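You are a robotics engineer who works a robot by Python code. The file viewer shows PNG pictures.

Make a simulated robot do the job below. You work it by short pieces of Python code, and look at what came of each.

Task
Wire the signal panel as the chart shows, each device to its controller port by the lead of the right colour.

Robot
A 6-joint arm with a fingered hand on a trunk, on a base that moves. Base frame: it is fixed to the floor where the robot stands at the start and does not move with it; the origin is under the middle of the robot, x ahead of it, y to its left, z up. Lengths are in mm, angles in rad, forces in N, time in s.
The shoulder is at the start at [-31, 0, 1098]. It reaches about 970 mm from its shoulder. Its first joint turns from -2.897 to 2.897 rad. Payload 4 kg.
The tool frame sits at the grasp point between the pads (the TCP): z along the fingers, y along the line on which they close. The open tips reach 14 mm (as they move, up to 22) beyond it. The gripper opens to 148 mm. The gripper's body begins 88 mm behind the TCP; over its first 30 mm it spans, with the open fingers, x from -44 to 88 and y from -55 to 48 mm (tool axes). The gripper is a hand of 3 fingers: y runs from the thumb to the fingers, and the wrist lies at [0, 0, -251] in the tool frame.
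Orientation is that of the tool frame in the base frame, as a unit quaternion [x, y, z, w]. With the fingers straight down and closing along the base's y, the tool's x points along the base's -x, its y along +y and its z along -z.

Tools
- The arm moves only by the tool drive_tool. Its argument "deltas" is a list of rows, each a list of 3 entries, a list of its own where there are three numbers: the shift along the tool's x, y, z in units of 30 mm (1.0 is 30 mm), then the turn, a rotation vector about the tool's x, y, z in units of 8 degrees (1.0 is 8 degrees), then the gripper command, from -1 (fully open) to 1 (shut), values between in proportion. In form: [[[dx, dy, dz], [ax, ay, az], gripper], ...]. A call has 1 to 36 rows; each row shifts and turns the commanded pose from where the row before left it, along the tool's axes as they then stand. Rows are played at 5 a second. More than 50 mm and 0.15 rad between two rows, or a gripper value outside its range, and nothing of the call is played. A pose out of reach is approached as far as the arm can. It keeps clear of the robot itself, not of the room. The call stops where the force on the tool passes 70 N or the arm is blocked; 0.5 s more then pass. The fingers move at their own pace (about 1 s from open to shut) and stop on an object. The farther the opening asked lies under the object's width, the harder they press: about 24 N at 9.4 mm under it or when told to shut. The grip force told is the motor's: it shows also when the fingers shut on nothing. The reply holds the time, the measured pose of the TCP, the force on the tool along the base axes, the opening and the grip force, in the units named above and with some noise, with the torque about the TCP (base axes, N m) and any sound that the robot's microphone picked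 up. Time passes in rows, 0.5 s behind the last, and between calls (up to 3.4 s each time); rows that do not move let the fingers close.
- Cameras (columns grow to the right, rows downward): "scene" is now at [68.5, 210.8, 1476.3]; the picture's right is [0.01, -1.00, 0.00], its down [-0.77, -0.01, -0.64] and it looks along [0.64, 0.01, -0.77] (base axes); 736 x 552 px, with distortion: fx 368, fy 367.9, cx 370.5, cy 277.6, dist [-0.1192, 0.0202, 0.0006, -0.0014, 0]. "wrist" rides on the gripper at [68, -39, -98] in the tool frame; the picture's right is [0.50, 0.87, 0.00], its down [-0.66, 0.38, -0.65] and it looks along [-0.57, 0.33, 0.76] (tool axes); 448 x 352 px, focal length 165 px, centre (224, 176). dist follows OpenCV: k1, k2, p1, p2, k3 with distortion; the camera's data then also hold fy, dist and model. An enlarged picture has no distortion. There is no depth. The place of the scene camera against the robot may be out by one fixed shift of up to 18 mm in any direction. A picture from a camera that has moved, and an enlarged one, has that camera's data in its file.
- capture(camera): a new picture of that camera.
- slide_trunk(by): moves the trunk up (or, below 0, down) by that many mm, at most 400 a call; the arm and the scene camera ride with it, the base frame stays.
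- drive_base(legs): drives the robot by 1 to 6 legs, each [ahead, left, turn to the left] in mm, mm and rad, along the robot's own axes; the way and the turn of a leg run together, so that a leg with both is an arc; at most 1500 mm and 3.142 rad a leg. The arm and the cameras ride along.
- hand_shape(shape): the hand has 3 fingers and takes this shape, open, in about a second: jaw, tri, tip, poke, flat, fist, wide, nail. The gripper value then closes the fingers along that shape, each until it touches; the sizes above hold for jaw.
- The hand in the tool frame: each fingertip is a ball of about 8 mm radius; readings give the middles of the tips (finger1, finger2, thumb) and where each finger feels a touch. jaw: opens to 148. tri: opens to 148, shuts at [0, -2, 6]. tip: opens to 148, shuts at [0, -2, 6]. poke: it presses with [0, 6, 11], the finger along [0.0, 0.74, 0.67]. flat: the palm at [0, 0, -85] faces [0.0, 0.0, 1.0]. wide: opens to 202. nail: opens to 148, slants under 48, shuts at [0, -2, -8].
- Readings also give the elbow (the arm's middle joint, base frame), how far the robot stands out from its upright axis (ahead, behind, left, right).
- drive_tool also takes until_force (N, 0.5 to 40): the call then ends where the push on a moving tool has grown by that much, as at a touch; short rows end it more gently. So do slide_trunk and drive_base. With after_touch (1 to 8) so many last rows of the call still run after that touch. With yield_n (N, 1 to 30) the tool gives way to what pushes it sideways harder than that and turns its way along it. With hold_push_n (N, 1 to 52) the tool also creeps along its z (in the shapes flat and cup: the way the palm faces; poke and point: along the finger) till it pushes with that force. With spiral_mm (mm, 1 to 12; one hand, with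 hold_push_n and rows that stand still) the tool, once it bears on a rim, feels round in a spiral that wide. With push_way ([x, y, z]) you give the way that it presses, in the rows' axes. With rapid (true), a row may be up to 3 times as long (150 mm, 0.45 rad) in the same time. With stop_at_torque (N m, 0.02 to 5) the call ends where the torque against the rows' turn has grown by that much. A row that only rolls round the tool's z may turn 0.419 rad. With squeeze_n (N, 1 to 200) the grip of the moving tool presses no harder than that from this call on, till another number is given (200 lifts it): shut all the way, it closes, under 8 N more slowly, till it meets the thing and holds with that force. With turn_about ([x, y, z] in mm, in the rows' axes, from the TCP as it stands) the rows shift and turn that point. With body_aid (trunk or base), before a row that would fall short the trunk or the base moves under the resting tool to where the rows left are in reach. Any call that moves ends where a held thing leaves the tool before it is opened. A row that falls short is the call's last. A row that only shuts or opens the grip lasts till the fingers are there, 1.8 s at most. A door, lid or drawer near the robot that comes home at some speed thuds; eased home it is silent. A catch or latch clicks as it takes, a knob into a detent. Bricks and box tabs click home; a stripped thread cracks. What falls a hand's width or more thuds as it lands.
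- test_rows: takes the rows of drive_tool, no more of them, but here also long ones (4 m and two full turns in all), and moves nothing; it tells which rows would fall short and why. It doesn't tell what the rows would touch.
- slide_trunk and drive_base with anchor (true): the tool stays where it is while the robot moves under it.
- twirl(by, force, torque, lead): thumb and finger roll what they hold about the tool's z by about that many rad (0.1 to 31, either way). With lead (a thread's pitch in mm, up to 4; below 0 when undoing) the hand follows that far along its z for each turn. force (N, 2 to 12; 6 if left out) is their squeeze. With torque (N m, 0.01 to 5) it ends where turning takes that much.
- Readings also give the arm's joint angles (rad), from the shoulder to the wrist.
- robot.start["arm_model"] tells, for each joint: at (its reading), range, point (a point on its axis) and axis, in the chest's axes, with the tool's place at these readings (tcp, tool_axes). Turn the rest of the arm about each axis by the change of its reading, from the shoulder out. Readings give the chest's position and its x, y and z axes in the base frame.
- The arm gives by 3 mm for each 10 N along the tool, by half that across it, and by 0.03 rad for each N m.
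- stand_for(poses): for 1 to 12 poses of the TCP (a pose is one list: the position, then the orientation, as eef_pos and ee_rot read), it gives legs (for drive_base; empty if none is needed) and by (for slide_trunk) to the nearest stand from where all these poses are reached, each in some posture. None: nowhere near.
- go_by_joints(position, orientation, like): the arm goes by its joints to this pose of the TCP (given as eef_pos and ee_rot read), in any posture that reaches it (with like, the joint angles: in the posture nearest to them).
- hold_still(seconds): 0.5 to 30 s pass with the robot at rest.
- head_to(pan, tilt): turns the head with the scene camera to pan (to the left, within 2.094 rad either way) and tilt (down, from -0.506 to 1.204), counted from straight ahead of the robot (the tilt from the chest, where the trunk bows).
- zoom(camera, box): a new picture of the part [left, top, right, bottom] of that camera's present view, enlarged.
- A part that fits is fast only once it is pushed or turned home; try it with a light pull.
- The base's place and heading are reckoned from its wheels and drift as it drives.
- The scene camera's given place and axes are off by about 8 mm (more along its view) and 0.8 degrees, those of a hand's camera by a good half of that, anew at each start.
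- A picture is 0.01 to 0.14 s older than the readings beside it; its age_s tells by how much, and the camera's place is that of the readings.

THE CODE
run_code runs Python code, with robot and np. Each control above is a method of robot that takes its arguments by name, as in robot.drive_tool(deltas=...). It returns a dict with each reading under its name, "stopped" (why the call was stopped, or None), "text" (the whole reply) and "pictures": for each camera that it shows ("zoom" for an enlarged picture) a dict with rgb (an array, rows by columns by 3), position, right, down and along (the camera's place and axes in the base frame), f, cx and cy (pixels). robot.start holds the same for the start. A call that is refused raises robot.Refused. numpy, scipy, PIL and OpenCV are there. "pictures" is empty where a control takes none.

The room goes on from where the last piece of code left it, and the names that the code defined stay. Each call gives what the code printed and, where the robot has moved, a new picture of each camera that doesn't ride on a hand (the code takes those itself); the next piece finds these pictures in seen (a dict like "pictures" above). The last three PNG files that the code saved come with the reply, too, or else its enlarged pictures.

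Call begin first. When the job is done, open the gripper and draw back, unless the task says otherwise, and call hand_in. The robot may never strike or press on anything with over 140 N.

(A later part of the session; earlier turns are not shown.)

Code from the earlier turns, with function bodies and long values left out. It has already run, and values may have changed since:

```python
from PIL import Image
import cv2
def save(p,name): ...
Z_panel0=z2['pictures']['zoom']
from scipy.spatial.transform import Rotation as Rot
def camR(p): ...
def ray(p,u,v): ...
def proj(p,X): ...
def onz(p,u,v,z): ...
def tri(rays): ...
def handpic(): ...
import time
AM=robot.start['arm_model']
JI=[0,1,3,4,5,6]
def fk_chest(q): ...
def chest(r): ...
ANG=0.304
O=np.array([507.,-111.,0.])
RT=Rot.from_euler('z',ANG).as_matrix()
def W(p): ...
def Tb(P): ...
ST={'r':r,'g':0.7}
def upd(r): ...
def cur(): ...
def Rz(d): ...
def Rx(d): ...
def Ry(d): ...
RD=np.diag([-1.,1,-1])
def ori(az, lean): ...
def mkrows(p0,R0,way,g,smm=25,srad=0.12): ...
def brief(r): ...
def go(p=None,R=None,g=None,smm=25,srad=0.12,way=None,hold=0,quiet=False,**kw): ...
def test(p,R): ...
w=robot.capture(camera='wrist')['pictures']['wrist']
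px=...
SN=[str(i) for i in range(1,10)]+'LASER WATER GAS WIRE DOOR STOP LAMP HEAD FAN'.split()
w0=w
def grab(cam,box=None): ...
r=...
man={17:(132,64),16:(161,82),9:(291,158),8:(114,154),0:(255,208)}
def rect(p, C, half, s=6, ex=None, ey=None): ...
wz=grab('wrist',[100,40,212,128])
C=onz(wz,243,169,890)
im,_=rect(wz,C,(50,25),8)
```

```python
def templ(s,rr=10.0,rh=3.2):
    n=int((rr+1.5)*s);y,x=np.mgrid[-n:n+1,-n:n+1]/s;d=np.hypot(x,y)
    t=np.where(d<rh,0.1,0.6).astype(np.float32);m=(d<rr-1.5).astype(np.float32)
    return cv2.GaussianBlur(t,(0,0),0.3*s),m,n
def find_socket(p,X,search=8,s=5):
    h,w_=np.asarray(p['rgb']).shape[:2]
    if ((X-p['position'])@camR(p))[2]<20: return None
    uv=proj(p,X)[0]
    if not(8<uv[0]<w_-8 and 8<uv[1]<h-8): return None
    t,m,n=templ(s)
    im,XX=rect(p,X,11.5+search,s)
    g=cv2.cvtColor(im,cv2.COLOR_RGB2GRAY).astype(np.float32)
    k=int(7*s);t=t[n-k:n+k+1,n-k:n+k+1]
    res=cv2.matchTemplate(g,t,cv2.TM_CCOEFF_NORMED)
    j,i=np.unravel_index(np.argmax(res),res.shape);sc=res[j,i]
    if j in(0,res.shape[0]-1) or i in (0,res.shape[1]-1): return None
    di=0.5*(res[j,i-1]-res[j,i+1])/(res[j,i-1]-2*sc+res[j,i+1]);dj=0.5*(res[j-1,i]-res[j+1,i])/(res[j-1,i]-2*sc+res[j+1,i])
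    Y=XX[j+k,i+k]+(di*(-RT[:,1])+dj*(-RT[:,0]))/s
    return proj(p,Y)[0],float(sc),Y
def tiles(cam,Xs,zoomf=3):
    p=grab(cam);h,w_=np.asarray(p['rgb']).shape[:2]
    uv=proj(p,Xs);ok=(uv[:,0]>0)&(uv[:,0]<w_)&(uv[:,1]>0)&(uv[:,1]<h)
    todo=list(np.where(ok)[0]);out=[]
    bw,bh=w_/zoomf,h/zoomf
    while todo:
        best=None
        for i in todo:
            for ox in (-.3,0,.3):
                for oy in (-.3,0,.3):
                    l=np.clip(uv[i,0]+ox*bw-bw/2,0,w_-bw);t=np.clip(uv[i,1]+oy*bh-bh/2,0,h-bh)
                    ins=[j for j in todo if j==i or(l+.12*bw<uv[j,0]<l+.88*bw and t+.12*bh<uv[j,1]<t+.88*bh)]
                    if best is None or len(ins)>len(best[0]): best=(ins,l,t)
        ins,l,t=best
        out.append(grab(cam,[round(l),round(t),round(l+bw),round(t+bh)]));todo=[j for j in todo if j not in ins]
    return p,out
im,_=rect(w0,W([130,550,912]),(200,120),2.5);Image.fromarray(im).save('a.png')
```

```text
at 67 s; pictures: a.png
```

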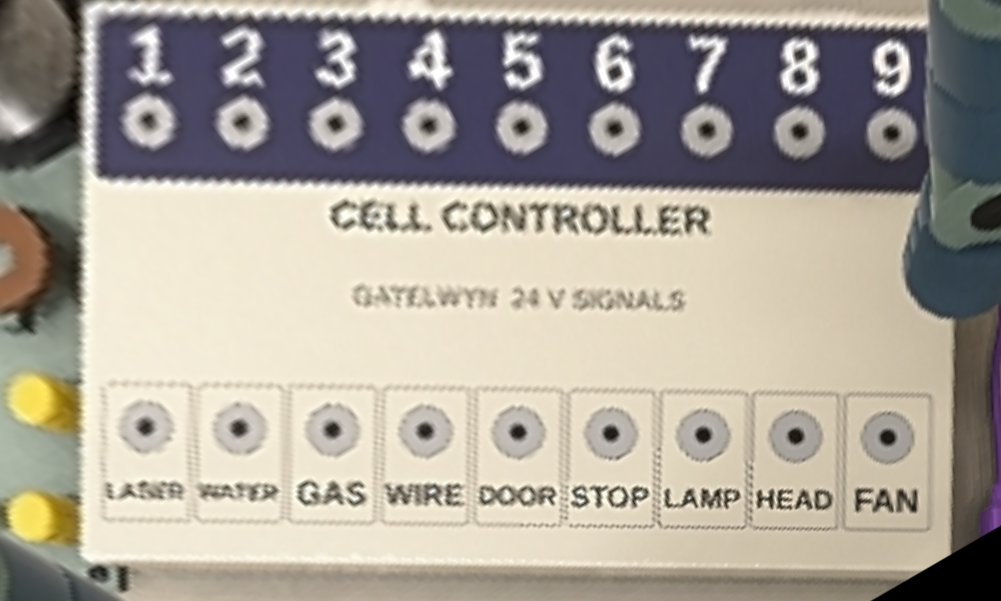

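```python
def model(par):
    u,v,z,a,pitch,gap=par[:6]
    L=np.array([[gap/2 if k<9 else -gap/2,(4-k%9)*pitch,0] for k in range(18)])
    return np.array([W(np.array([u,v,z])+Rot.from_euler('z',a).as_matrix()@l) for l in L])
PAR=np.array([138.1,542.7,912,-0.0135,37.1,122.])
SK=model(PAR)
OBS=[]
def collect(cam,zoomf=3,search=10):
    p,ts=tiles(cam,SK,zoomf);n=0
    for t in ts:
        for k in range(18):
            f=find_socket(t,SK[k],search)
            if f and f[1]>0.8:
                OBS.append(({a:b for a,b in t.items() if a!='rgb'},k,f[0],f[1],len(VIEWS)));n+=1
    VIEWS.append((p,ts));print(cam,len(ts),'tiles',n,'found')
VIEWS=[]
t0=time.time()
collect('wrist')
for pos,az,lean in [([100,540,1010],-90,0),([100,540,1010],-150,0),([90,540,1020],150,0),([90,540,1020],180,25),([80,560,1010],-30,0),([80,560,1020],-60,-20)]:
    go(W(pos),ori(az,lean),hold=3);upd(robot.hold_still(seconds=0.5));collect('wrist')
print(time.time()-t0)
```

```text
wrist 4 tiles 29 found
t=68.2 T=[ 100.4  538.9 1010.2] F=[0.3 0.1 0.5] w=148.1 gf=0.0 q=[-0.29, 0.33, 0.0, 1.66, -0.05, 1.01, -1.25] stop=None err=1.2mm 0.4deg
wrist 5 tiles 21 found
t=71.1 T=[  99.4  541.  1010.6] F=[-0.8  0.6 -0.4] w=148.1 gf=0.0 q=[-0.29, 0.33, 0.0, 1.66, -0.05, 1.01, -0.21] stop=None err=1.3mm 0.2deg
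wrist 5 tiles 24 found
t=74.1 T=[  89.3  539.7 1018.3] F=[ 0.1  0.6 -0.3] w=148.1 gf=0.1 q=[-0.29, 0.29, 0.0, 1.7, -0.05, 1.0, 0.84] stop=None err=1.9mm 0.4deg
wrist 4 tiles 23 found
t=76.5 T=[  89.8  538.7 1020. ] F=[ 0.2 -0.2  0.5] w=148.1 gf=0.0 q=[-0.37, 0.1, 0.0, 2.07, -0.47, 0.46, 0.74] stop=None err=1.3mm 0.3deg
wrist 4 tiles 20 found
t=82.1 T=[  80.   561.5 1011.1] F=[ 0.3  0.3 -0.3] w=148.1 gf=0.1 q=[-0.34, 0.29, 0.0, 1.71, -0.07, 0.98, -2.24] stop=None err=1.8mm 0.4deg
wrist 5 tiles 16 found
t=84.5 T=[  81.   559.9 1019.6] F=[0.4 0.1 0.3] w=148.1 gf=0.0 q=[-0.52, 0.29, 0.0, 1.75, -0.5, 1.02, -1.3] stop=None err=1.1mm 0.2deg
wrist 4 tiles 24 found
21.700822114944458
at 85 s; pictures: scene, 125_zoom.png, 126_zoom.png, 127_zoom.png
```

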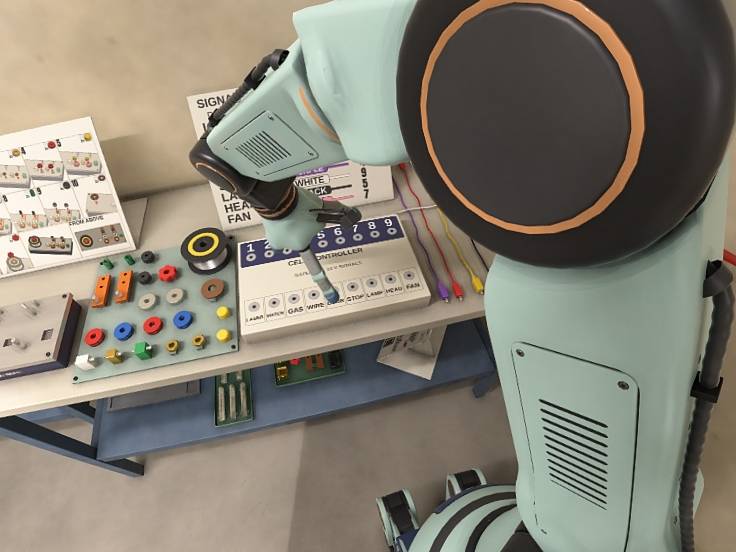

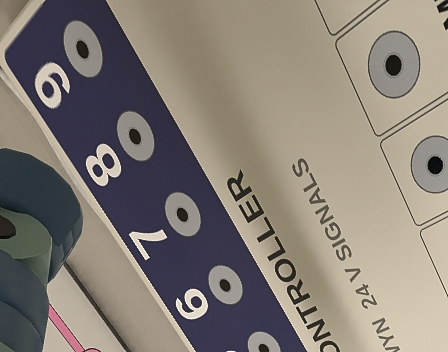

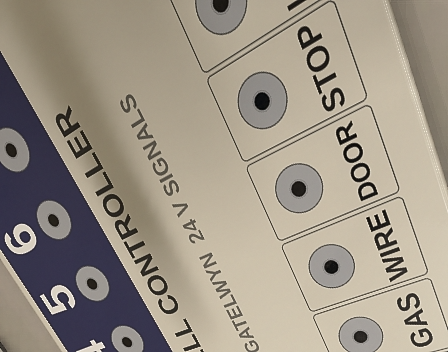

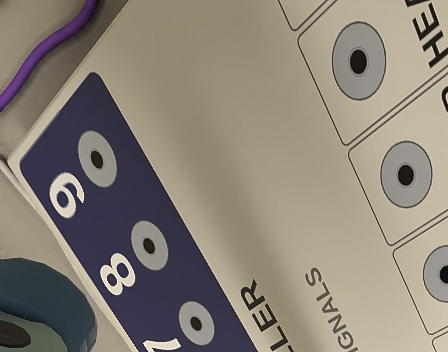

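```python
from scipy.optimize import least_squares
def corr(p,c):
    q=dict(p);R=camR(p);R2=R@Rot.from_rotvec(np.array(c[:3])/1000).as_matrix()
    q['position']=np.array(p['position'])+R@np.array(c[3:6]);q['right'],q['down'],q['along']=R2.T
    if len(c)>6: q['f']=p['f']*(1+c[6]/1000)
    if len(c)>6 and 'fy' in p: q['fy']=p['fy']*(1+c[6]/1000)
    return q
def resid(x,obs):
    S=model(x[:6]);out=[]
    for p,k,uv,sc,vi in obs:
        q=corr(p,x[6:13]);d=np.linalg.norm(S[k]-q['position'])
        out+=list((proj(q,S[k])[0]-uv)/q['f']*d)
    return np.r_[out,x[12]/30]
sol=least_squares(resid,np.r_[PAR,np.zeros(7)],args=(OBS,),loss='soft_l1',f_scale=0.3)
np.set_printoptions(precision=2)
print(sol.x,sol.x[3]); e=resid(sol.x,OBS)[:-1].reshape(-1,2);vi=np.array([o[4] for o in OBS])
for v in range(len(VIEWS)): print(v,e[vi==v].mean(0),e[vi==v].std(0),np.abs(e[vi==v]).max())
```

```text
[143.38 547.08 902.35   0.    37.52 123.33   4.18   4.63 -15.44   0.13   0.67   7.03   2.45] 0.0038426757568125517
0 [-0.6   0.39] [0.2  0.28] 1.0543333901243637
1 [0.05 1.28] [0.49 0.29] 1.9314034639165145
2 [ 0.05 -0.46] [0.24 0.13] 0.6815386344416088
3 [ 0.08 -0.3 ] [0.09 0.08] 0.5119657316951282
4 [-0.21  0.4 ] [0.33 0.27] 0.8969104906737264
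5 [1.   0.02] [0.21 0.27] 1.296850814790027
6 [ 0.16 -0.42] [0.25 0.15] 0.7298599974450931
at 85 s; pictures: none, as the robot has not moved
```

```python
def model(par,tilt=(0,0)):
    u,v,z,a,pitch,gap=par[:6]
    L=np.array([[gap/2 if k<9 else -gap/2,(4-k%9)*pitch,0] for k in range(18)])
    M=Rot.from_rotvec([tilt[0]/1000,tilt[1]/1000,a]).as_matrix()
    return np.array([W(np.array([u,v,z])+M@l) for l in L])
def resid2(x,obs):
    S=model(x[:6],x[13:15]);out=[]
    for p,k,uv,sc,vi in obs:
        q=corr(p,x[6:13]);d=np.linalg.norm(S[k]-q['position'])
        out+=list((proj(q,S[k])[0]-uv)/q['f']*d)
    return np.r_[out,x[12]/3]
s2=least_squares(resid2,np.r_[sol.x,0,0],args=(OBS,))
print(s2.x); e=resid2(s2.x,OBS)[:-1].reshape(-1,2)
for v in range(len(VIEWS)): print(v,e[vi==v].mean(0),e[vi==v].std(0),np.abs(e[vi==v]).max())
PAR=sol.x[:6].copy();SK=model(PAR);CW=sol.x[6:13].copy()
go(W([70,250,1020]),ori(-90,0),hold=3)
go(W([70,200,980]),ori(-90,0),hold=3);upd(robot.hold_still(seconds=0.5))
wl=corr(grab('wrist'),CW);save(wl,'a.png')
for pan,tilt in [(-0.25,0.95),(0.1,1.0),(-0.5,1.1),(-0.1,0.7)]:
    upd(robot.head_to(pan=pan,tilt=tilt));upd(robot.hold_still(seconds=0.5));collect('scene',4,17)
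print(Tb(VIEWS[-1][0]['position']))
```

```text
[143.68 547.03 901.83   0.    37.64 123.86   5.1    2.32 -13.4    0.49   1.03   6.86   1.8   -3.01  -0.22]
0 [-0.56  0.28] [0.22 0.21] 1.1186142467378217
1 [-0.09  1.13] [0.42 0.25] 1.575226516318344
2 [ 0.06 -0.56] [0.27 0.09] 0.8257198648084212
3 [ 0.15 -0.46] [0.17 0.23] 0.8804921117122786
4 [-0.29  0.39] [0.24 0.11] 0.6982897814380076
5 [ 0.86 -0.11] [0.23 0.36] 1.2117089342984495
6 [ 0.18 -0.56] [0.2  0.16] 0.7560419660359569
t=88.3 T=[  67.53  249.32 1018.9 ] F=[ 0.72  0.3  -0.4 ] w=148.1 gf=0.1 q=[0.33, 0.25, 0.0, 1.76, 0.05, 0.99, -1.93] stop=None err=2.8mm 0.3deg
t=89.6 T=[ 71.28 199.82 982.2 ] F=[-0.14  0.57 -0.3 ] w=148.1 gf=0.2 q=[0.43, 0.35, 0.0, 1.72, 0.07, 0.93, -2.03] stop=None err=2.6mm 0.1deg
scene 3 tiles 35 found
scene 3 tiles 36 found
scene 2 tiles 29 found
scene 3 tiles 35 found
[-287.79  599.33 1494.5 ]
at 97 s; pictures: scene, a.png
```

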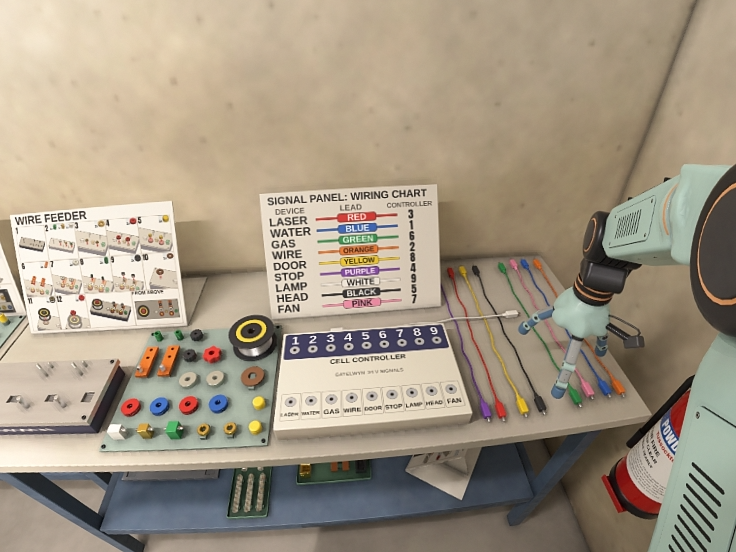

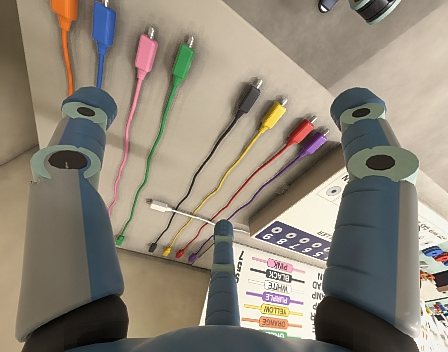

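```python
SOBS=[o for o in OBS if o[0]['cam']=='scene']
def corr_s(p,c):
    q=corr(p,list(c[:6]));h=p['head'][2]
    q['position']=q['position']+Rot.from_euler('z',h).as_matrix()@np.array(c[6:9]);return q
def resid3(x):
    out=[]
    for p,k,uv,sc,vi in SOBS:
        q=corr_s(p,x);d=np.linalg.norm(SK[k]-q['position'])
        out+=list((proj(q,SK[k])[0]-uv)/q['f']*d)
    return np.r_[out,x[:3]/15,x[3:9]/10]
s3=least_squares(resid3,np.zeros(9),loss='soft_l1');CS=s3.x;print(CS)
e=resid3(CS)[:-9].reshape(-1,2);vi=np.array([o[4] for o in SOBS])
for v in sorted(set(vi)): print(v,e[vi==v].mean(0),e[vi==v].std(0),np.abs(e[vi==v]).max())
def G(cam,box=None):
    p=grab(cam,box); return corr(p,CW) if cam=='wrist' else corr_s(p,CS)
LAST={}
def Z(cam,X,half,base=None):
    # zoom round a 3D point; half = half width in mm
    p=G(cam) if base is None else base
    h,w_=np.asarray(p['rgb']).shape[:2];uv=proj(p,X)[0]
    d=((np.array(X)-p['position'])@camR(p))[2];hw=min(max(half*p['f']/d,w_/16),w_/2);hh=hw*h/w_
    l=np.clip(uv[0]-hw,0,w_-2*hw);t=np.clip(uv[1]-hh,0,h-2*hh)
    return G(cam,[l,t,l+2*hw,t+2*hh])
def show(ps,name,H=None):
    A=[np.asarray(p['rgb'] if isinstance(p,dict) else p) for p in ps]
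    H=H or max(a.shape[0] for a in A)
    Image.fromarray(np.hstack([a if a.shape[0]==H else cv2.resize(a,(round(a.shape[1]*H/a.shape[0]),H),interpolation=cv2.INTER_CUBIC) for a in A])).save(name)
upd(robot.head_to(pan=-0.5,tilt=0.95));upd(robot.hold_still(seconds=0.5))
Xb=onz(wl,249,97,865);print(Tb(Xb))
zs=Z('scene',Xb,55);zw=Z('wrist',Xb,45)
show([zs],'a.png');show([zw],'b.png',704)
```

```text
[ 18.36 -13.18  -1.05  14.25   1.37  -9.82  -2.61  -8.04  -5.  ]
7 [-3.74  0.53] [11.43  2.12] 35.7554082845146
8 [-7.9  -0.37] [16.59  1.67] 37.33373224691853
9 [-7.18  2.53] [14.87  5.8 ] 37.20869237641505
10 [-0.8  -0.05] [0.46 0.31] 2.1084754295916492
[ 42.64 216.19 865.  ]
at 99 s; pictures: scene, a.png, b.png
```

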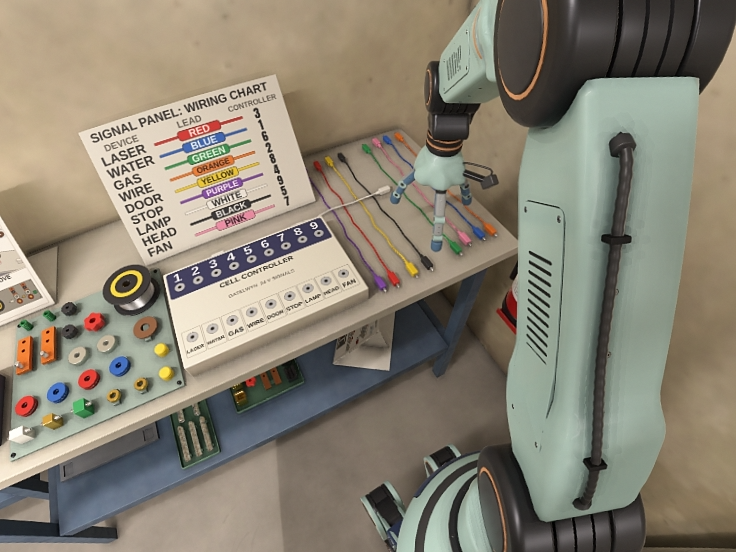

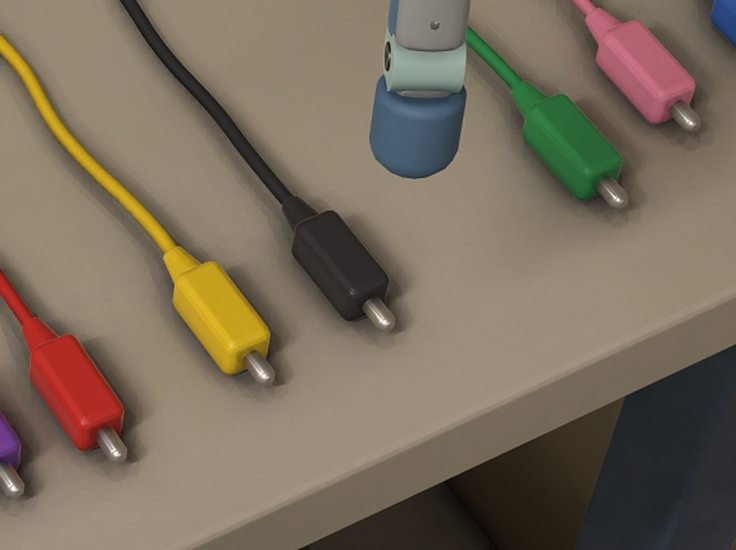

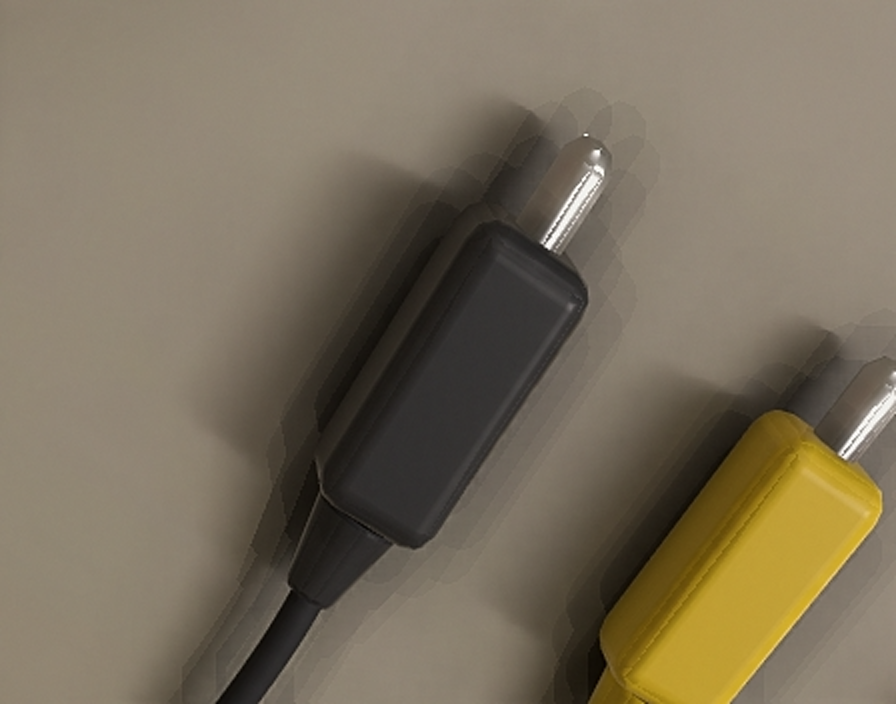

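```python
print([ (vi_,sum(1 for o in SOBS if o[4]==vi_)) for vi_ in range(7,11)])
for it in range(2):
    SOBS=[]
    for v in range(7,11):
        for t in VIEWS[v][1]:
            for k in range(18):
                f=find_socket(corr_s(t,CS),SK[k],6)
                if f and f[1]>0.8: SOBS.append(({a:b for a,b in t.items() if a!='rgb'},k,f[0],f[1],v))
    s3=least_squares(resid3,CS,loss='soft_l1');CS=s3.x;print(CS,len(SOBS))
    e=resid3(CS)[:-9].reshape(-1,2);vi=np.array([o[4] for o in SOBS])
    for v in sorted(set(vi)): print(v,(vi==v).sum(),e[vi==v].mean(0),e[vi==v].std(0),np.abs(e[vi==v]).max())
ps=G('scene');im=np.asarray(ps['rgb']).copy()
im=cv2.resize(im,None,fx=3,fy=3)
for uv in proj(ps,SK): cv2.circle(im,(int(uv[0]*3),int(uv[1]*3)),3,(255,0,0),-1)
Image.fromarray(im[600:1150,450:1200]).save('a.png')
zs=Z('scene',Xb,55)
X,e=tri([ray(zw,595/2,138/2),ray(corr_s(grab('scene',None),CS),0,0)]) 
show([zs],'b.png')
```

```text
[(7, 35), (8, 36), (9, 29), (10, 35)]
[ 17.93 -10.54   0.15  11.68   3.32  -9.35  -3.22  -9.26  -0.82] 143
7 36 [-0.02 -0.06] [0.32 0.6 ] 1.128747339739852
8 39 [0.73 0.05] [0.41 0.65] 1.480158367257091
9 29 [0.39 0.02] [0.47 0.62] 1.4379820641022316
10 39 [-1.16 -0.03] [0.33 0.45] 2.1528884370559824
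[ 17.92 -10.54   0.14  11.68   3.32  -9.35  -3.22  -9.26  -0.82] 143
7 36 [-0.02 -0.06] [0.32 0.6 ] 1.1320370578134222
8 39 [0.73 0.05] [0.41 0.65] 1.4812747611210026
9 29 [0.39 0.02] [0.46 0.62] 1.4392974683452884
10 39 [-1.16 -0.03] [0.33 0.45] 2.134834848885241
at 99 s; pictures: a.png, b.png
```

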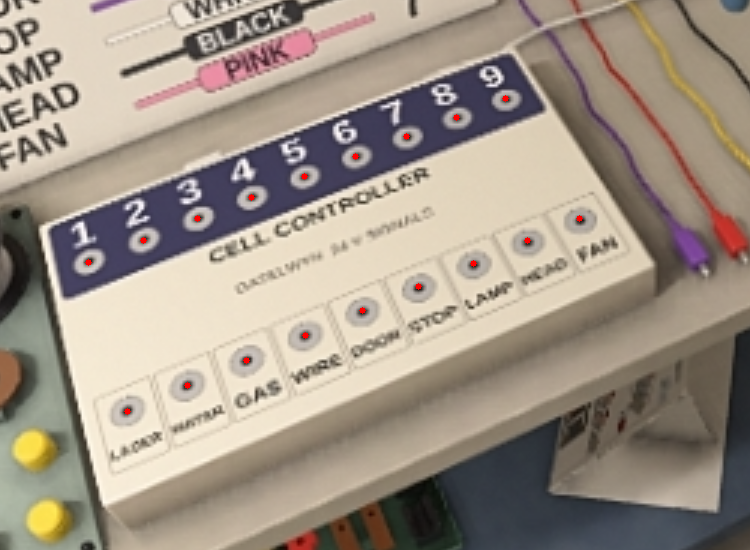

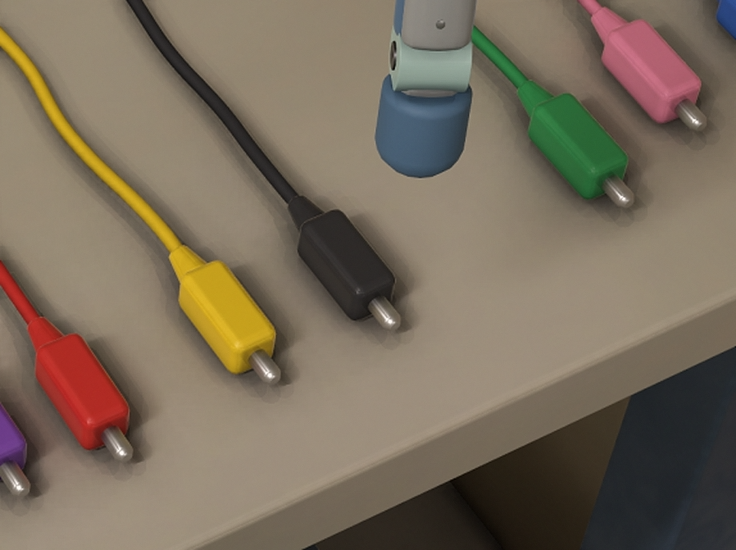

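```python
X,e=tri([ray(zw,588/2,160/2),ray(zs,391,319)]);print('tip centre',Tb(X),e)
X2,e=tri([ray(zw,310/2,590/2),ray(zs,297,204)]);print('cone end',Tb(X2),e)
def grid(im,XX,step=10,s=None):
    im=np.ascontiguousarray(im).copy();T=Tb(XX.reshape(-1,3)).reshape(XX.shape)
    us=T[:,0,0];vs=T[0,:,1]
    for v in range(int(np.ceil(vs.min()/step))*step,int(vs.max())+1,step):
        i=int(np.argmin(abs(vs-v)));cv2.line(im,(i,0),(i,8),(255,255,0),1);cv2.putText(im,str(v),(i-12,20),0,0.36,(255,255,0),1,cv2.LINE_AA)
        for u in range(int(np.ceil(us.min()/step))*step,int(us.max())+1,step):
            j=int(np.argmin(abs(us-u)));cv2.circle(im,(i,j),1,(0,255,255),-1)
    for u in range(int(np.ceil(us.min()/step))*step,int(us.max())+1,step):
        j=int(np.argmin(abs(us-u)));cv2.putText(im,str(u),(0,j+4),0,0.36,(255,255,0),1,cv2.LINE_AA)
    return im
C=(X+X2)/2
a,XX=rect(zw,C,(25,45),8);C2=C+[0,0,8];b,XX2=rect(zw,C2,(25,45),8);c_,XX3=rect(zs,C2,(25,45),8)
show([grid(a,XX),grid(b,XX2),grid(c_,XX3)],'a.png')
```

```text
tip centre [ 23.83 218.24 867.19] [2.2, 2.2]
cone end [ 71.04 218.22 865.39] [1.4, 1.4]
at 99 s; pictures: a.png
```

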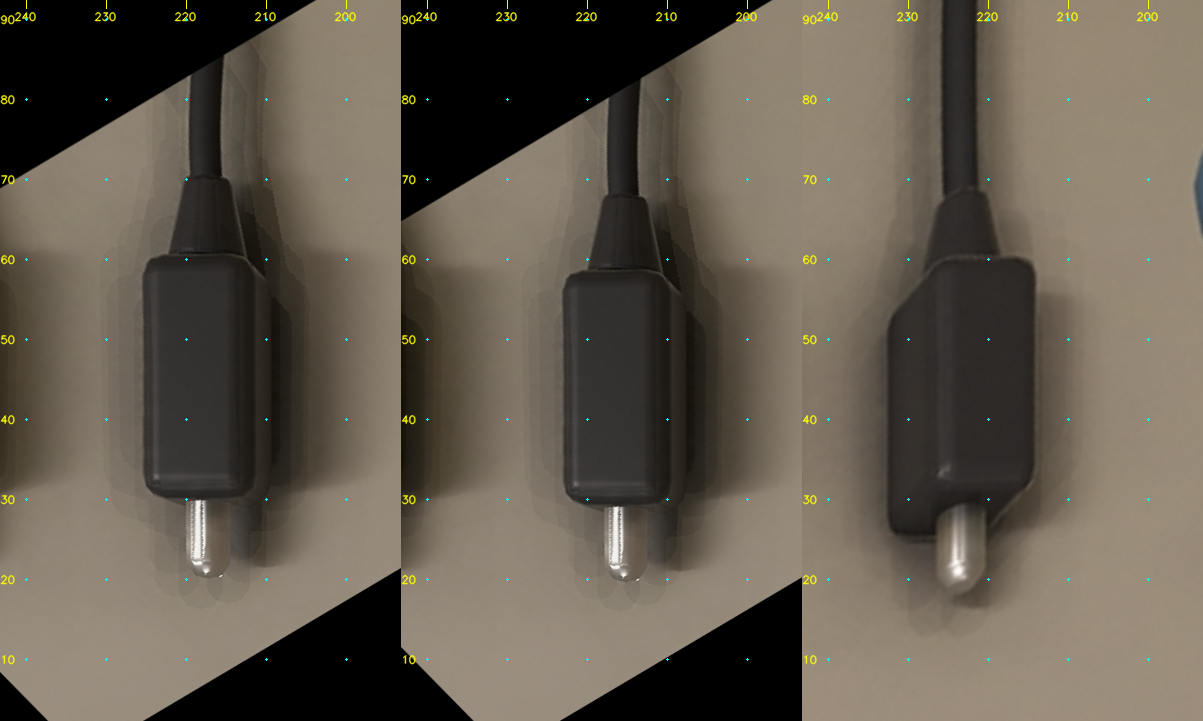

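```python
go(W([-20,130,1150]),ori(-90,0),hold=3)
upd(robot.head_to(pan=-0.35,tilt=0.85));upd(robot.hold_still(seconds=0.5))
def topview(C,half,s,cam='scene',step=50):
    C=W(C);hx,hy=half
    p=G(cam);h,w_=np.asarray(p['rgb']).shape[:2]
    cs=[C+RT@np.array([a*hy,b*hx,0]) for a in(-1,1) for b in(-1,1)]
    uv=proj(p,cs);l,t=np.maximum(uv.min(0)-8,0);r_,b=np.minimum(uv.max(0)+8,[w_,h])
    z=G(cam,[l,t,r_,b]);im,XX=rect(z,C,half,s);return grid(im,XX,step),z
im,z=topview([260,240,866],(280,300),1.8);show([im],'a.png')
```

```text
t=101.3 T=[ -20.16  128.84 1150.4 ] F=[-0.05 -0.51  0.4 ] w=148.1 gf=0.0 q=[0.7, 0.11, 0.0, 1.6, 0.11, 1.32, -2.29] stop=None err=1.2mm 0.5deg
at 103 s; pictures: scene, a.png
```

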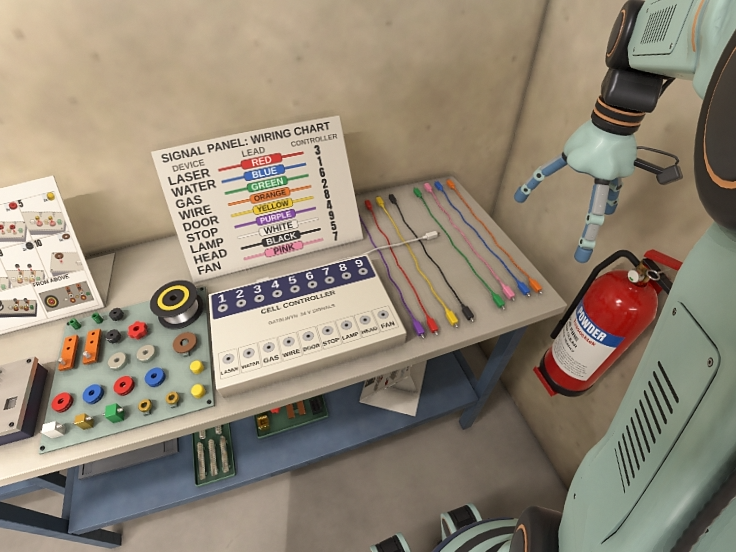

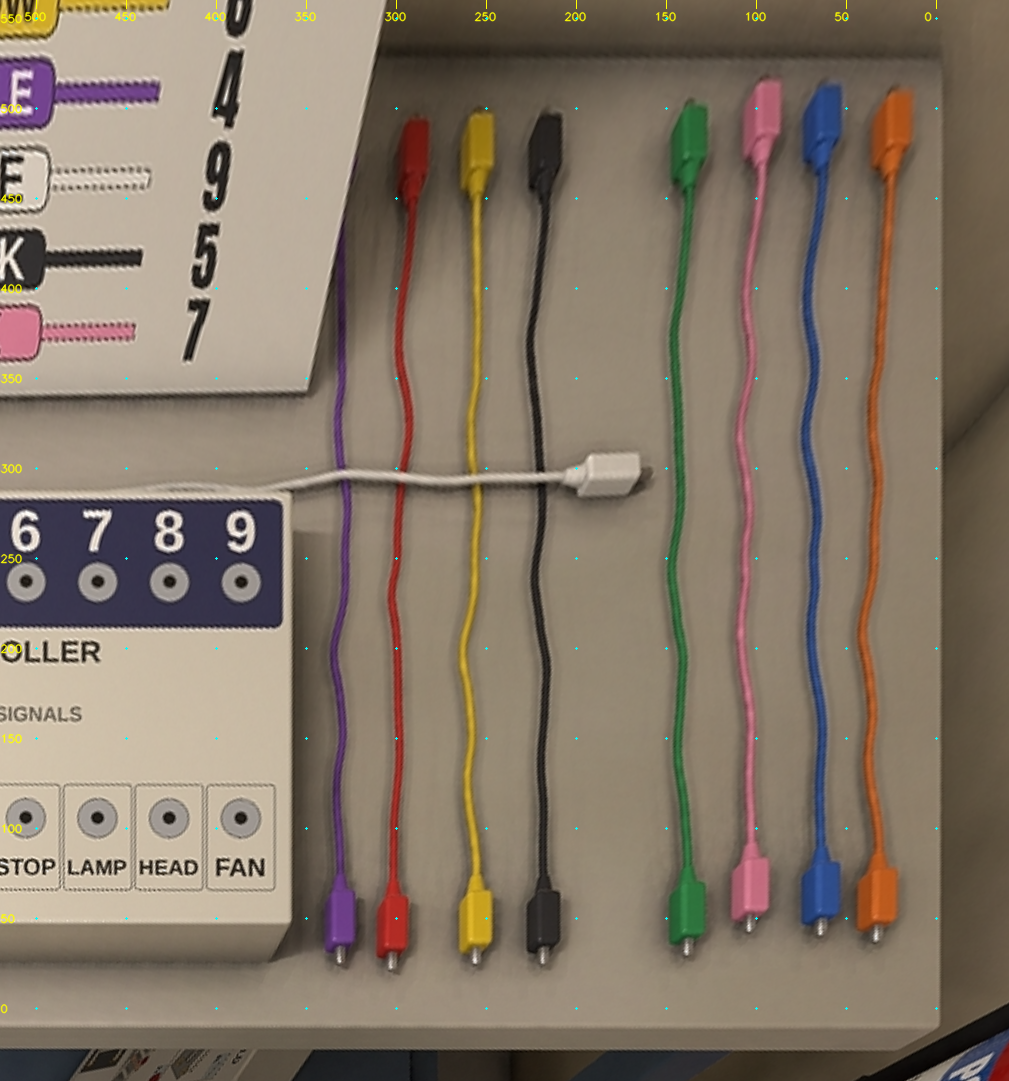

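```python
LO=np.array([AM['range'][i][0] for i in JI]);HI=np.array([AM['range'][i][1] for i in JI])
def q7(x): return [x[0],x[1],0,x[2],x[3],x[4],x[5]]
def ik(P,R,shift=(0,0,0),q0=None):
    c,C=chest(ST['r']);c=c+RT@np.array(shift,float)
    Pc=C.T@(P-c);Rc=C.T@R
    x=np.array([ST['r']['joint angles'][i] for i in JI]) if q0 is None else np.array(q0,float)
    for it in range(200):
        p,Rt,pts,axs=fk_chest(q7(x))
        e=np.r_[(Pc-p)/300,Rot.from_matrix(Rc@Rt.T).as_rotvec()]
        if np.linalg.norm(e)<1e-4: break
        J=np.vstack([np.cross(axs,p-pts).T/300,axs.T])
        dx=J.T@np.linalg.solve(J@J.T+1e-3*np.eye(6),e);x=x+dx*min(1,0.25/np.abs(dx).max())
    return x,np.linalg.norm(e)*300,float(np.minimum(x-LO,HI-x).min())
def ikp(name,T,R,shift=(0,0,0),q0=None):
    x,e,m=ik(W(T),R,shift,q0);print(name,x.round(2),'err %.0f margin %.2f'%(e,m))
print('base',Tb(list(ST['r']['robot x, y, heading'][:2])+[0]),'chest',Tb(ST['r']['chest position']))
for sh in [(60,0,0),(100,0,0),(100,-100,0)]:
    print(sh)
    q0=[0,0.3,1.6,0,1.0,-1.5]
    ikp('white',[295,185,866],ori(-90,-50),sh,q0)
    ikp('white after',[82,472,930],ori(-90,35),sh,q0)
    ikp('white after2',[82,472,930],ori(-135,35),sh,q0)
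    ikp('far green',[475,138,866],ori(0,-50),sh,[0,0.5,1,0,0.3,-2.9])
    ikp('far orange',[485,25,866],ori(0,-50),sh,[0,0.5,1,0,0.3,-2.9])
    ikp('near green',[60,138,866],ori(180,-50),sh,[0,0.3,1.6,0,1.5,0])
    ikp('near orange',[70,33,866],ori(180,-50),sh,[0,0.3,1.6,0,1.5,0])
    ikp('near red',[55,300,866],ori(180,-50),sh,[0,0.3,1.6,0,1.5,0])
    ikp('laser',[82,697,930],ori(-135,35),sh,q0)
    ikp('port1',[205,697,930],ori(-135,25),sh,q0)
    ikp('hang',[-20,600,620],ori(180,25),sh,[0,1,1.6,0,0.3,0])
```

```text
base [-368.07  398.24    0.  ] chest [-427.14  399.37 1102.7 ]
(60, 0, 0)
white [ 0.04  0.95  1.2  -1.03  1.1  -0.98] err 0 margin 0.91
white after [ 0.18  0.34  2.09  0.86  0.89 -2.42] err 0 margin 0.47
white after2 [ 0.1   0.17  2.44  1.65  0.47 -2.43] err 0 margin 0.13
far green [ 0.4   1.08  0.94  1.22  0.36 -4.55] err 0 margin -1.55
far orange [ 0.53  1.34  0.42  0.84  0.59 -4.17] err 14 margin -1.17
near green [ 0.42  1.    1.13 -0.27  1.68 -0.35] err 0 margin 0.32
near orange [ 0.55  1.23  0.65 -0.37  1.88 -0.55] err 0 margin 0.12
near red [ 0.17  0.86  1.41 -0.11  1.58 -0.13] err 0 margin 0.43
laser [-0.56  0.28  2.27  2.7   0.14 -2.93] err 0 margin 0.07
port1 [-0.45  0.49  1.75  0.22  0.37 -0.53] err 0 margin 0.82
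hang [-0.68  1.11  2.23  0.53 -0.76  0.19] err 0 margin 0.33
(100, 0, 0)
white [ 0.04  0.86  1.41 -1.08  1.04 -0.86] err 0 margin 0.97
white after [ 0.19  0.28  2.22  0.89  0.85 -2.49] err 0 margin 0.34
white after2 [ 0.11  0.1   2.56  1.74  0.49 -2.55] err 0 margin 0.01
far green [ 0.42  0.98  1.18  1.57  0.36 -4.94] err 0 margin -1.94
far orange [ 0.57  1.21  0.7   1.07  0.55 -4.45] err 0 margin -1.45
near green [ 0.44  0.91  1.34 -0.28  1.57 -0.34] err 0 margin 0.44
near orange [ 0.58  1.08  0.97 -0.37  1.71 -0.51] err 0 margin 0.29
near red [ 0.18  0.79  1.59 -0.12  1.47 -0.12] err 0 margin 0.53
laser [-0.63  0.23  2.37  3.05  0.19 -3.23] err 0 margin -0.23
port1 [-0.49  0.42  1.88  0.2   0.29 -0.49] err 0 margin 0.68
hang [-0.76  1.15  2.3   0.55 -0.83  0.29] err 0 margin 0.26
(100, -100, 0)
white [-0.13  0.87  1.39 -1.01  1.15 -0.8 ] err 0 margin 0.85
white after [-0.07  0.27  2.24  1.02  0.72 -2.37] err 0 margin 0.32
white after2 [-0.26  0.12  2.53  2.21  0.33 -2.7 ] err 0 margin 0.03
far green [ 0.27  0.89  1.37  2.05  0.26 -5.35] err 0 margin -2.34
far orange [ 0.44  1.02  1.09  1.44  0.37 -4.81] err 0 margin -1.81
near green [ 0.29  0.83  1.51 -0.19  1.51 -0.2 ] err 0 margin 0.50
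near orange [ 0.44  0.93  1.28 -0.28  1.6  -0.35] err 0 margin 0.41
near red [0.   0.77 1.63 0.   1.46 0.  ] err 0 margin 0.55
laser [-0.83  0.36  2.16  0.9  -0.15 -0.93] err 0 margin 0.41
port1 [-0.66  0.54  1.67 -0.09  0.37 -0.08] err 0 margin 0.89
hang [-0.96  1.13  2.09  0.88 -0.64  0.11] err 0 margin 0.47
at 103 s; pictures: none, as the robot has not moved
```

```python
r=upd(robot.drive_base(legs=[[70,0,0]]));print(brief(r),r['robot x, y, heading'])
upd(robot.head_to(pan=-0.25,tilt=1.0));upd(robot.hold_still(seconds=0.5))
def locate(cam='scene',zoomf=4,apply=False,ks=range(18),search=8):
    p,ts=tiles(cam,SK[list(ks)],zoomf);A=[];B=[]
    for t in ts:
        q=corr(t,CW) if cam=='wrist' else corr_s(t,CS)
        for k in ks:
            f=find_socket(q,SK[k],search)
            if f and f[1]>0.85: A.append(Tb(SK[k]));B.append(Tb(f[2]))
    A=np.array(A);B=np.array(B);d=B-A
    print(cam,len(A),'shift',np.median(d,0),'sd',d.std(0));return A,B
A,B=locate()
go(W([150,178,950]),ori(-90,0),g=0.8,hold=3)
go(W([150,178,885]),hold=2)
r=go(W([150,178,850]),smm=2,until_force=2);print(r['text'])
go(W([150,178,900]))
```

```text
t=104.5 T=[  49.11  128.81 1149.  ] F=[-0.25 -0.13 -0.1 ] w=148.1 gf=0.1 q=[0.7, 0.11, 0.0, 1.6, 0.11, 1.32, -2.29] stop=None [104.5, 179.2, 0.309]
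scene 35 shift [ 0.75 -0.5   0.  ] sd [0.76 0.35 0.  ]
t=109.0 T=[150.21 177.79 949.3 ] F=[-0.3  -0.95  0.1 ] w=15.1 gf=0.1 q=[0.45, 0.44, 0.0, 1.68, 0.09, 0.88, -2.07] stop=None err=0.8mm 0.1deg
t=110.1 T=[149.04 179.1  885.1 ] F=[ 0.11  1.01 -0.6 ] w=15.6 gf=0.1 q=[0.45, 0.54, 0.0, 1.72, 0.1, 0.74, -2.08] stop=None err=1.5mm 0.0deg
t=112.1 T=[150.97 177.55 875.9 ] F=[0.28 0.54 1.8 ] w=15.5 gf=0.1 q=[0.45, 0.56, 0.0, 1.72, 0.1, 0.72, -2.08] stop=stopped in row 8: the force on the tool changed by as much as was asked; the commanded pose now lies on the row's line, as far along as the tool got err=25.9mm 0.0deg
clock: 112.1
eef_pos: [597.9, 103.6, 875.9]
ee_rot: [-0.151, 0.989, 0.0, -0.001]
wrist_force: [0.1, 0.6, 1.8]
moment: [-0.01, 0.01, 0.03]
grip_width: 15.5
grasp_force: 0.1
shape: tip
fingertips: [[13.5, 7.2, 5.3], [-13.4, 8.1, 5.5], [0.3, -14.7, 5.2]]
touch: [[10.4, 7.2, 15.5], -, -]
joint angles: [0.445, 0.56, 0.0, 1.719, 0.099, 0.724, -2.08]
elbow: [344.7, 152.8, 1358.7]
joints allow a turn about the tool's z of: [5.061, -0.873]
trunk travel left (down, up): [-250.0, 67.0]
robot x, y, heading: [104.7, 179.2, 0.309]
stands out: [507.0, 293.0, 348.0, 284.0]
chest position: [44.6, 163.9, 1102.5]
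chest axes: [[0.9419, 0.2984, -0.1541], [-0.302, 0.9533, 0.0], [0.1469, 0.0466, 0.9881]]
head pan, tilt: [-0.25, 1.0]
stopped in row 8: the force on the tool changed by as much as was asked; the commanded pose now lies on the row's line, as far along as the tool got
t=112.8 T=[149.93 179.24 898.1 ] F=[-0.43 -0.7   0.5 ] w=15.3 gf=0.0 q=[0.45, 0.52, 0.0, 1.72, 0.09, 0.77, -2.08] stop=None err=2.3mm 0.1deg
at 113 s; pictures: scene, 178_zoom.png, 179_zoom.png, 180_zoom.png
```

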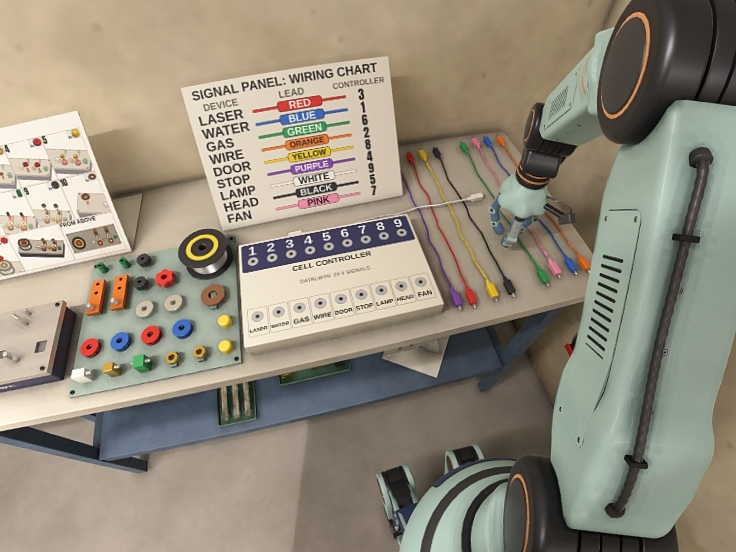

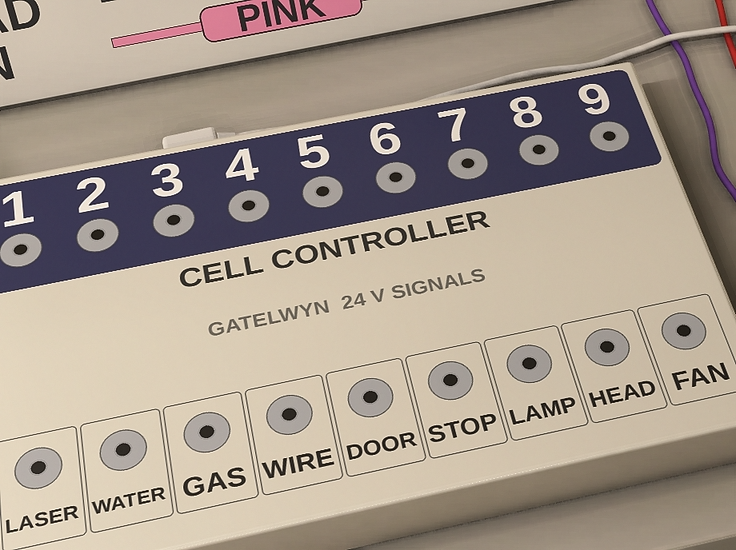

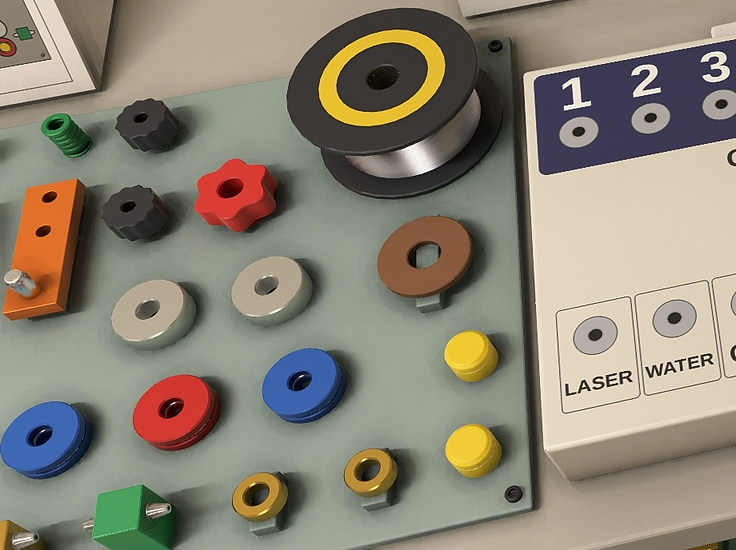

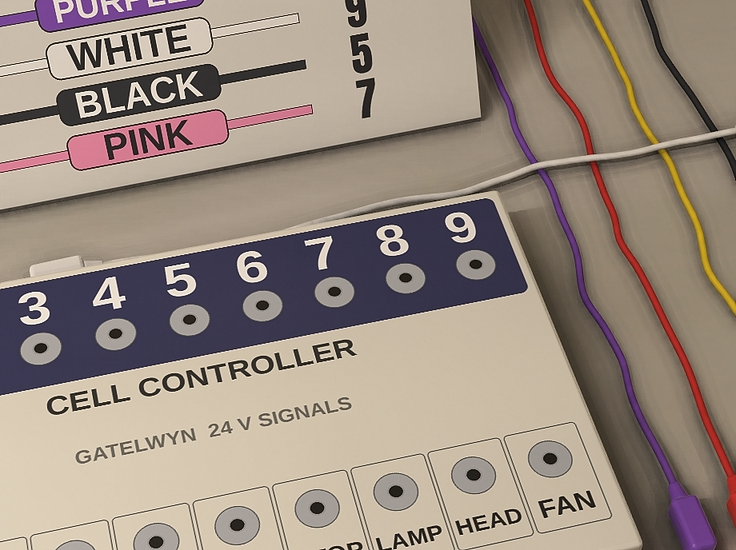

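```python
ZT=861.
CMD={'p':None,'R':None}
def go(p=None,R=None,g=None,smm=25,srad=0.12,way=None,hold=2,quiet=False,sync=False,**kw):
    if CMD['p'] is None or sync: CMD['p'],CMD['R']=cur()
    p0,R0=CMD['p'],CMD['R']
    if way is None: way=[(p0 if p is None else np.array(p,float),R0 if R is None else R)]
    if g is None: g=ST['g']
    ST['g']=g
    rows=mkrows(p0,R0,way,g,smm,srad)+[[[0,0,0],[0,0,0],float(g)]]*hold
    for i in range(0,len(rows),36):
        r=upd(robot.drive_tool(deltas=rows[i:i+36],**kw))
        if r['stopped']: break
    p1,R1=cur()
    e=np.linalg.norm(p1-way[-1][0]);ea=np.degrees(Rot.from_matrix(R1.T@way[-1][1]).magnitude())
    if r['stopped'] or e>4 or ea>2 or any(k in kw for k in('hold_push_n','yield_n')): CMD['p'],CMD['R']=p1,R1
    else: CMD['p'],CMD['R']=way[-1]
    if not quiet or r['stopped'] or e>3: print(brief(r)[:260],f'err={Tb(p1)-Tb(way[-1][0])} {ea:.1f}deg',r.get('sound',''))
    return r
def gw(w): return float(np.clip(1-w/74.,-1,1))
def tiny(): Image.fromarray(np.zeros((8,8,3),np.uint8)).save('a.png')
PINCH=np.array([0,8.66,6.])
go(W([230,178,960]))
Rg=ori(-90,-52)
Pg=W([295,190,ZT+9])-Rg@PINCH
go(Pg+[0,0,70],Rg,g=gw(26))
go(Pg+[0,0,30],hold=4)
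w=G('wrist');zw=Z('wrist',W([295,180,868]),45);zs=Z('scene',W([295,200,885]),80)
show([w,zw],'a.png',528);show([zs],'b.png')
```

```text
t=114.6 T=[228.54 178.26 960.4 ] F=[-0.24 -0.76 -0.6 ] w=15.8 gf=0.1 q=[0.4, 0.6, 0.0, 1.35, 0.07, 1.05, -1.99] stop=None err=[-1.46  0.26  0.4 ] 0.1deg 
t=116.8 T=[294.11 190.5  951.7 ] F=[ 0.19 -0.06 -0.4 ] w=27.5 gf=0.1 q=[0.02, 0.79, 0.0, 1.28, -1.02, 1.17, -1.04] stop=None err=[-0.89  1.1   1.18] 0.1deg 
t=118.0 T=[294.99 188.96 911.1 ] F=[ 0.44  0.07 -0.2 ] w=27.5 gf=0.0 q=[0.02, 0.86, 0.0, 1.28, -1.04, 1.14, -0.98] stop=None err=[-0.01 -0.43  0.58] 0.1deg
at 118 s; pictures: scene, a.png, b.png
```

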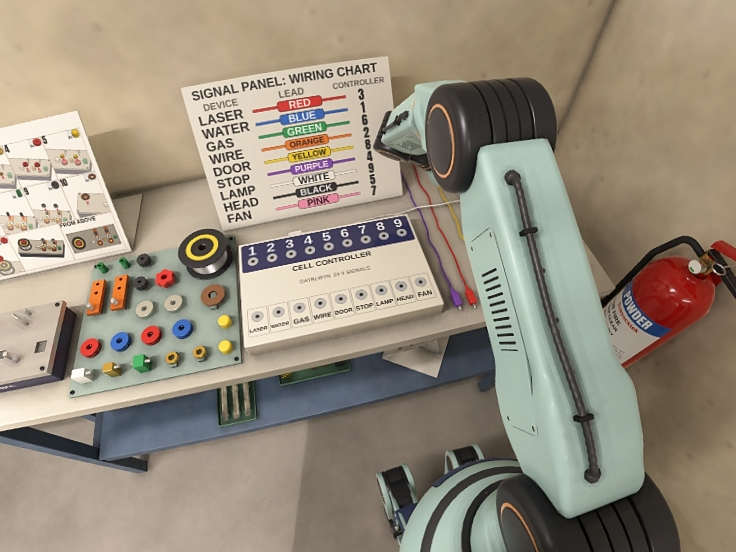

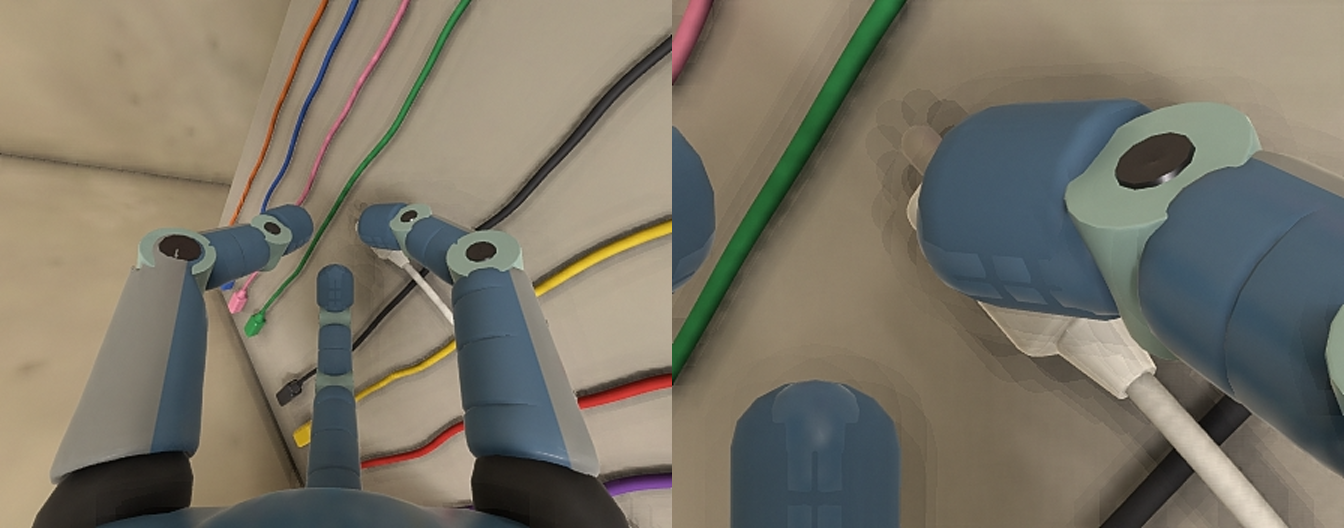

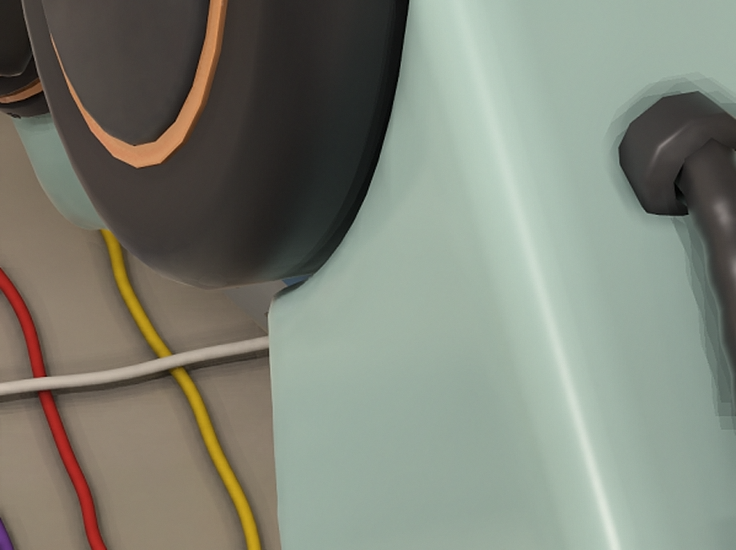

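```python
go(Pg-35*Rg[:,2],hold=4)
zw=Z('wrist',W([295,180,868]),40)
im,XX=rect(zw,W([295,185,ZT+7]),(40,25),8)
show([zw],'a.png',528);show([grid(im,XX)],'b.png')
```

```text
t=119.3 T=[293.65 216.11 902.5 ] F=[ 0.42 -0.34  0.9 ] w=27.5 gf=0.0 q=[-0.02, 0.87, 0.0, 1.28, -1.03, 1.16, -0.95] stop=None err=[-1.35 -0.87  0.43] 0.1deg
at 119 s; pictures: scene, a.png, b.png
```

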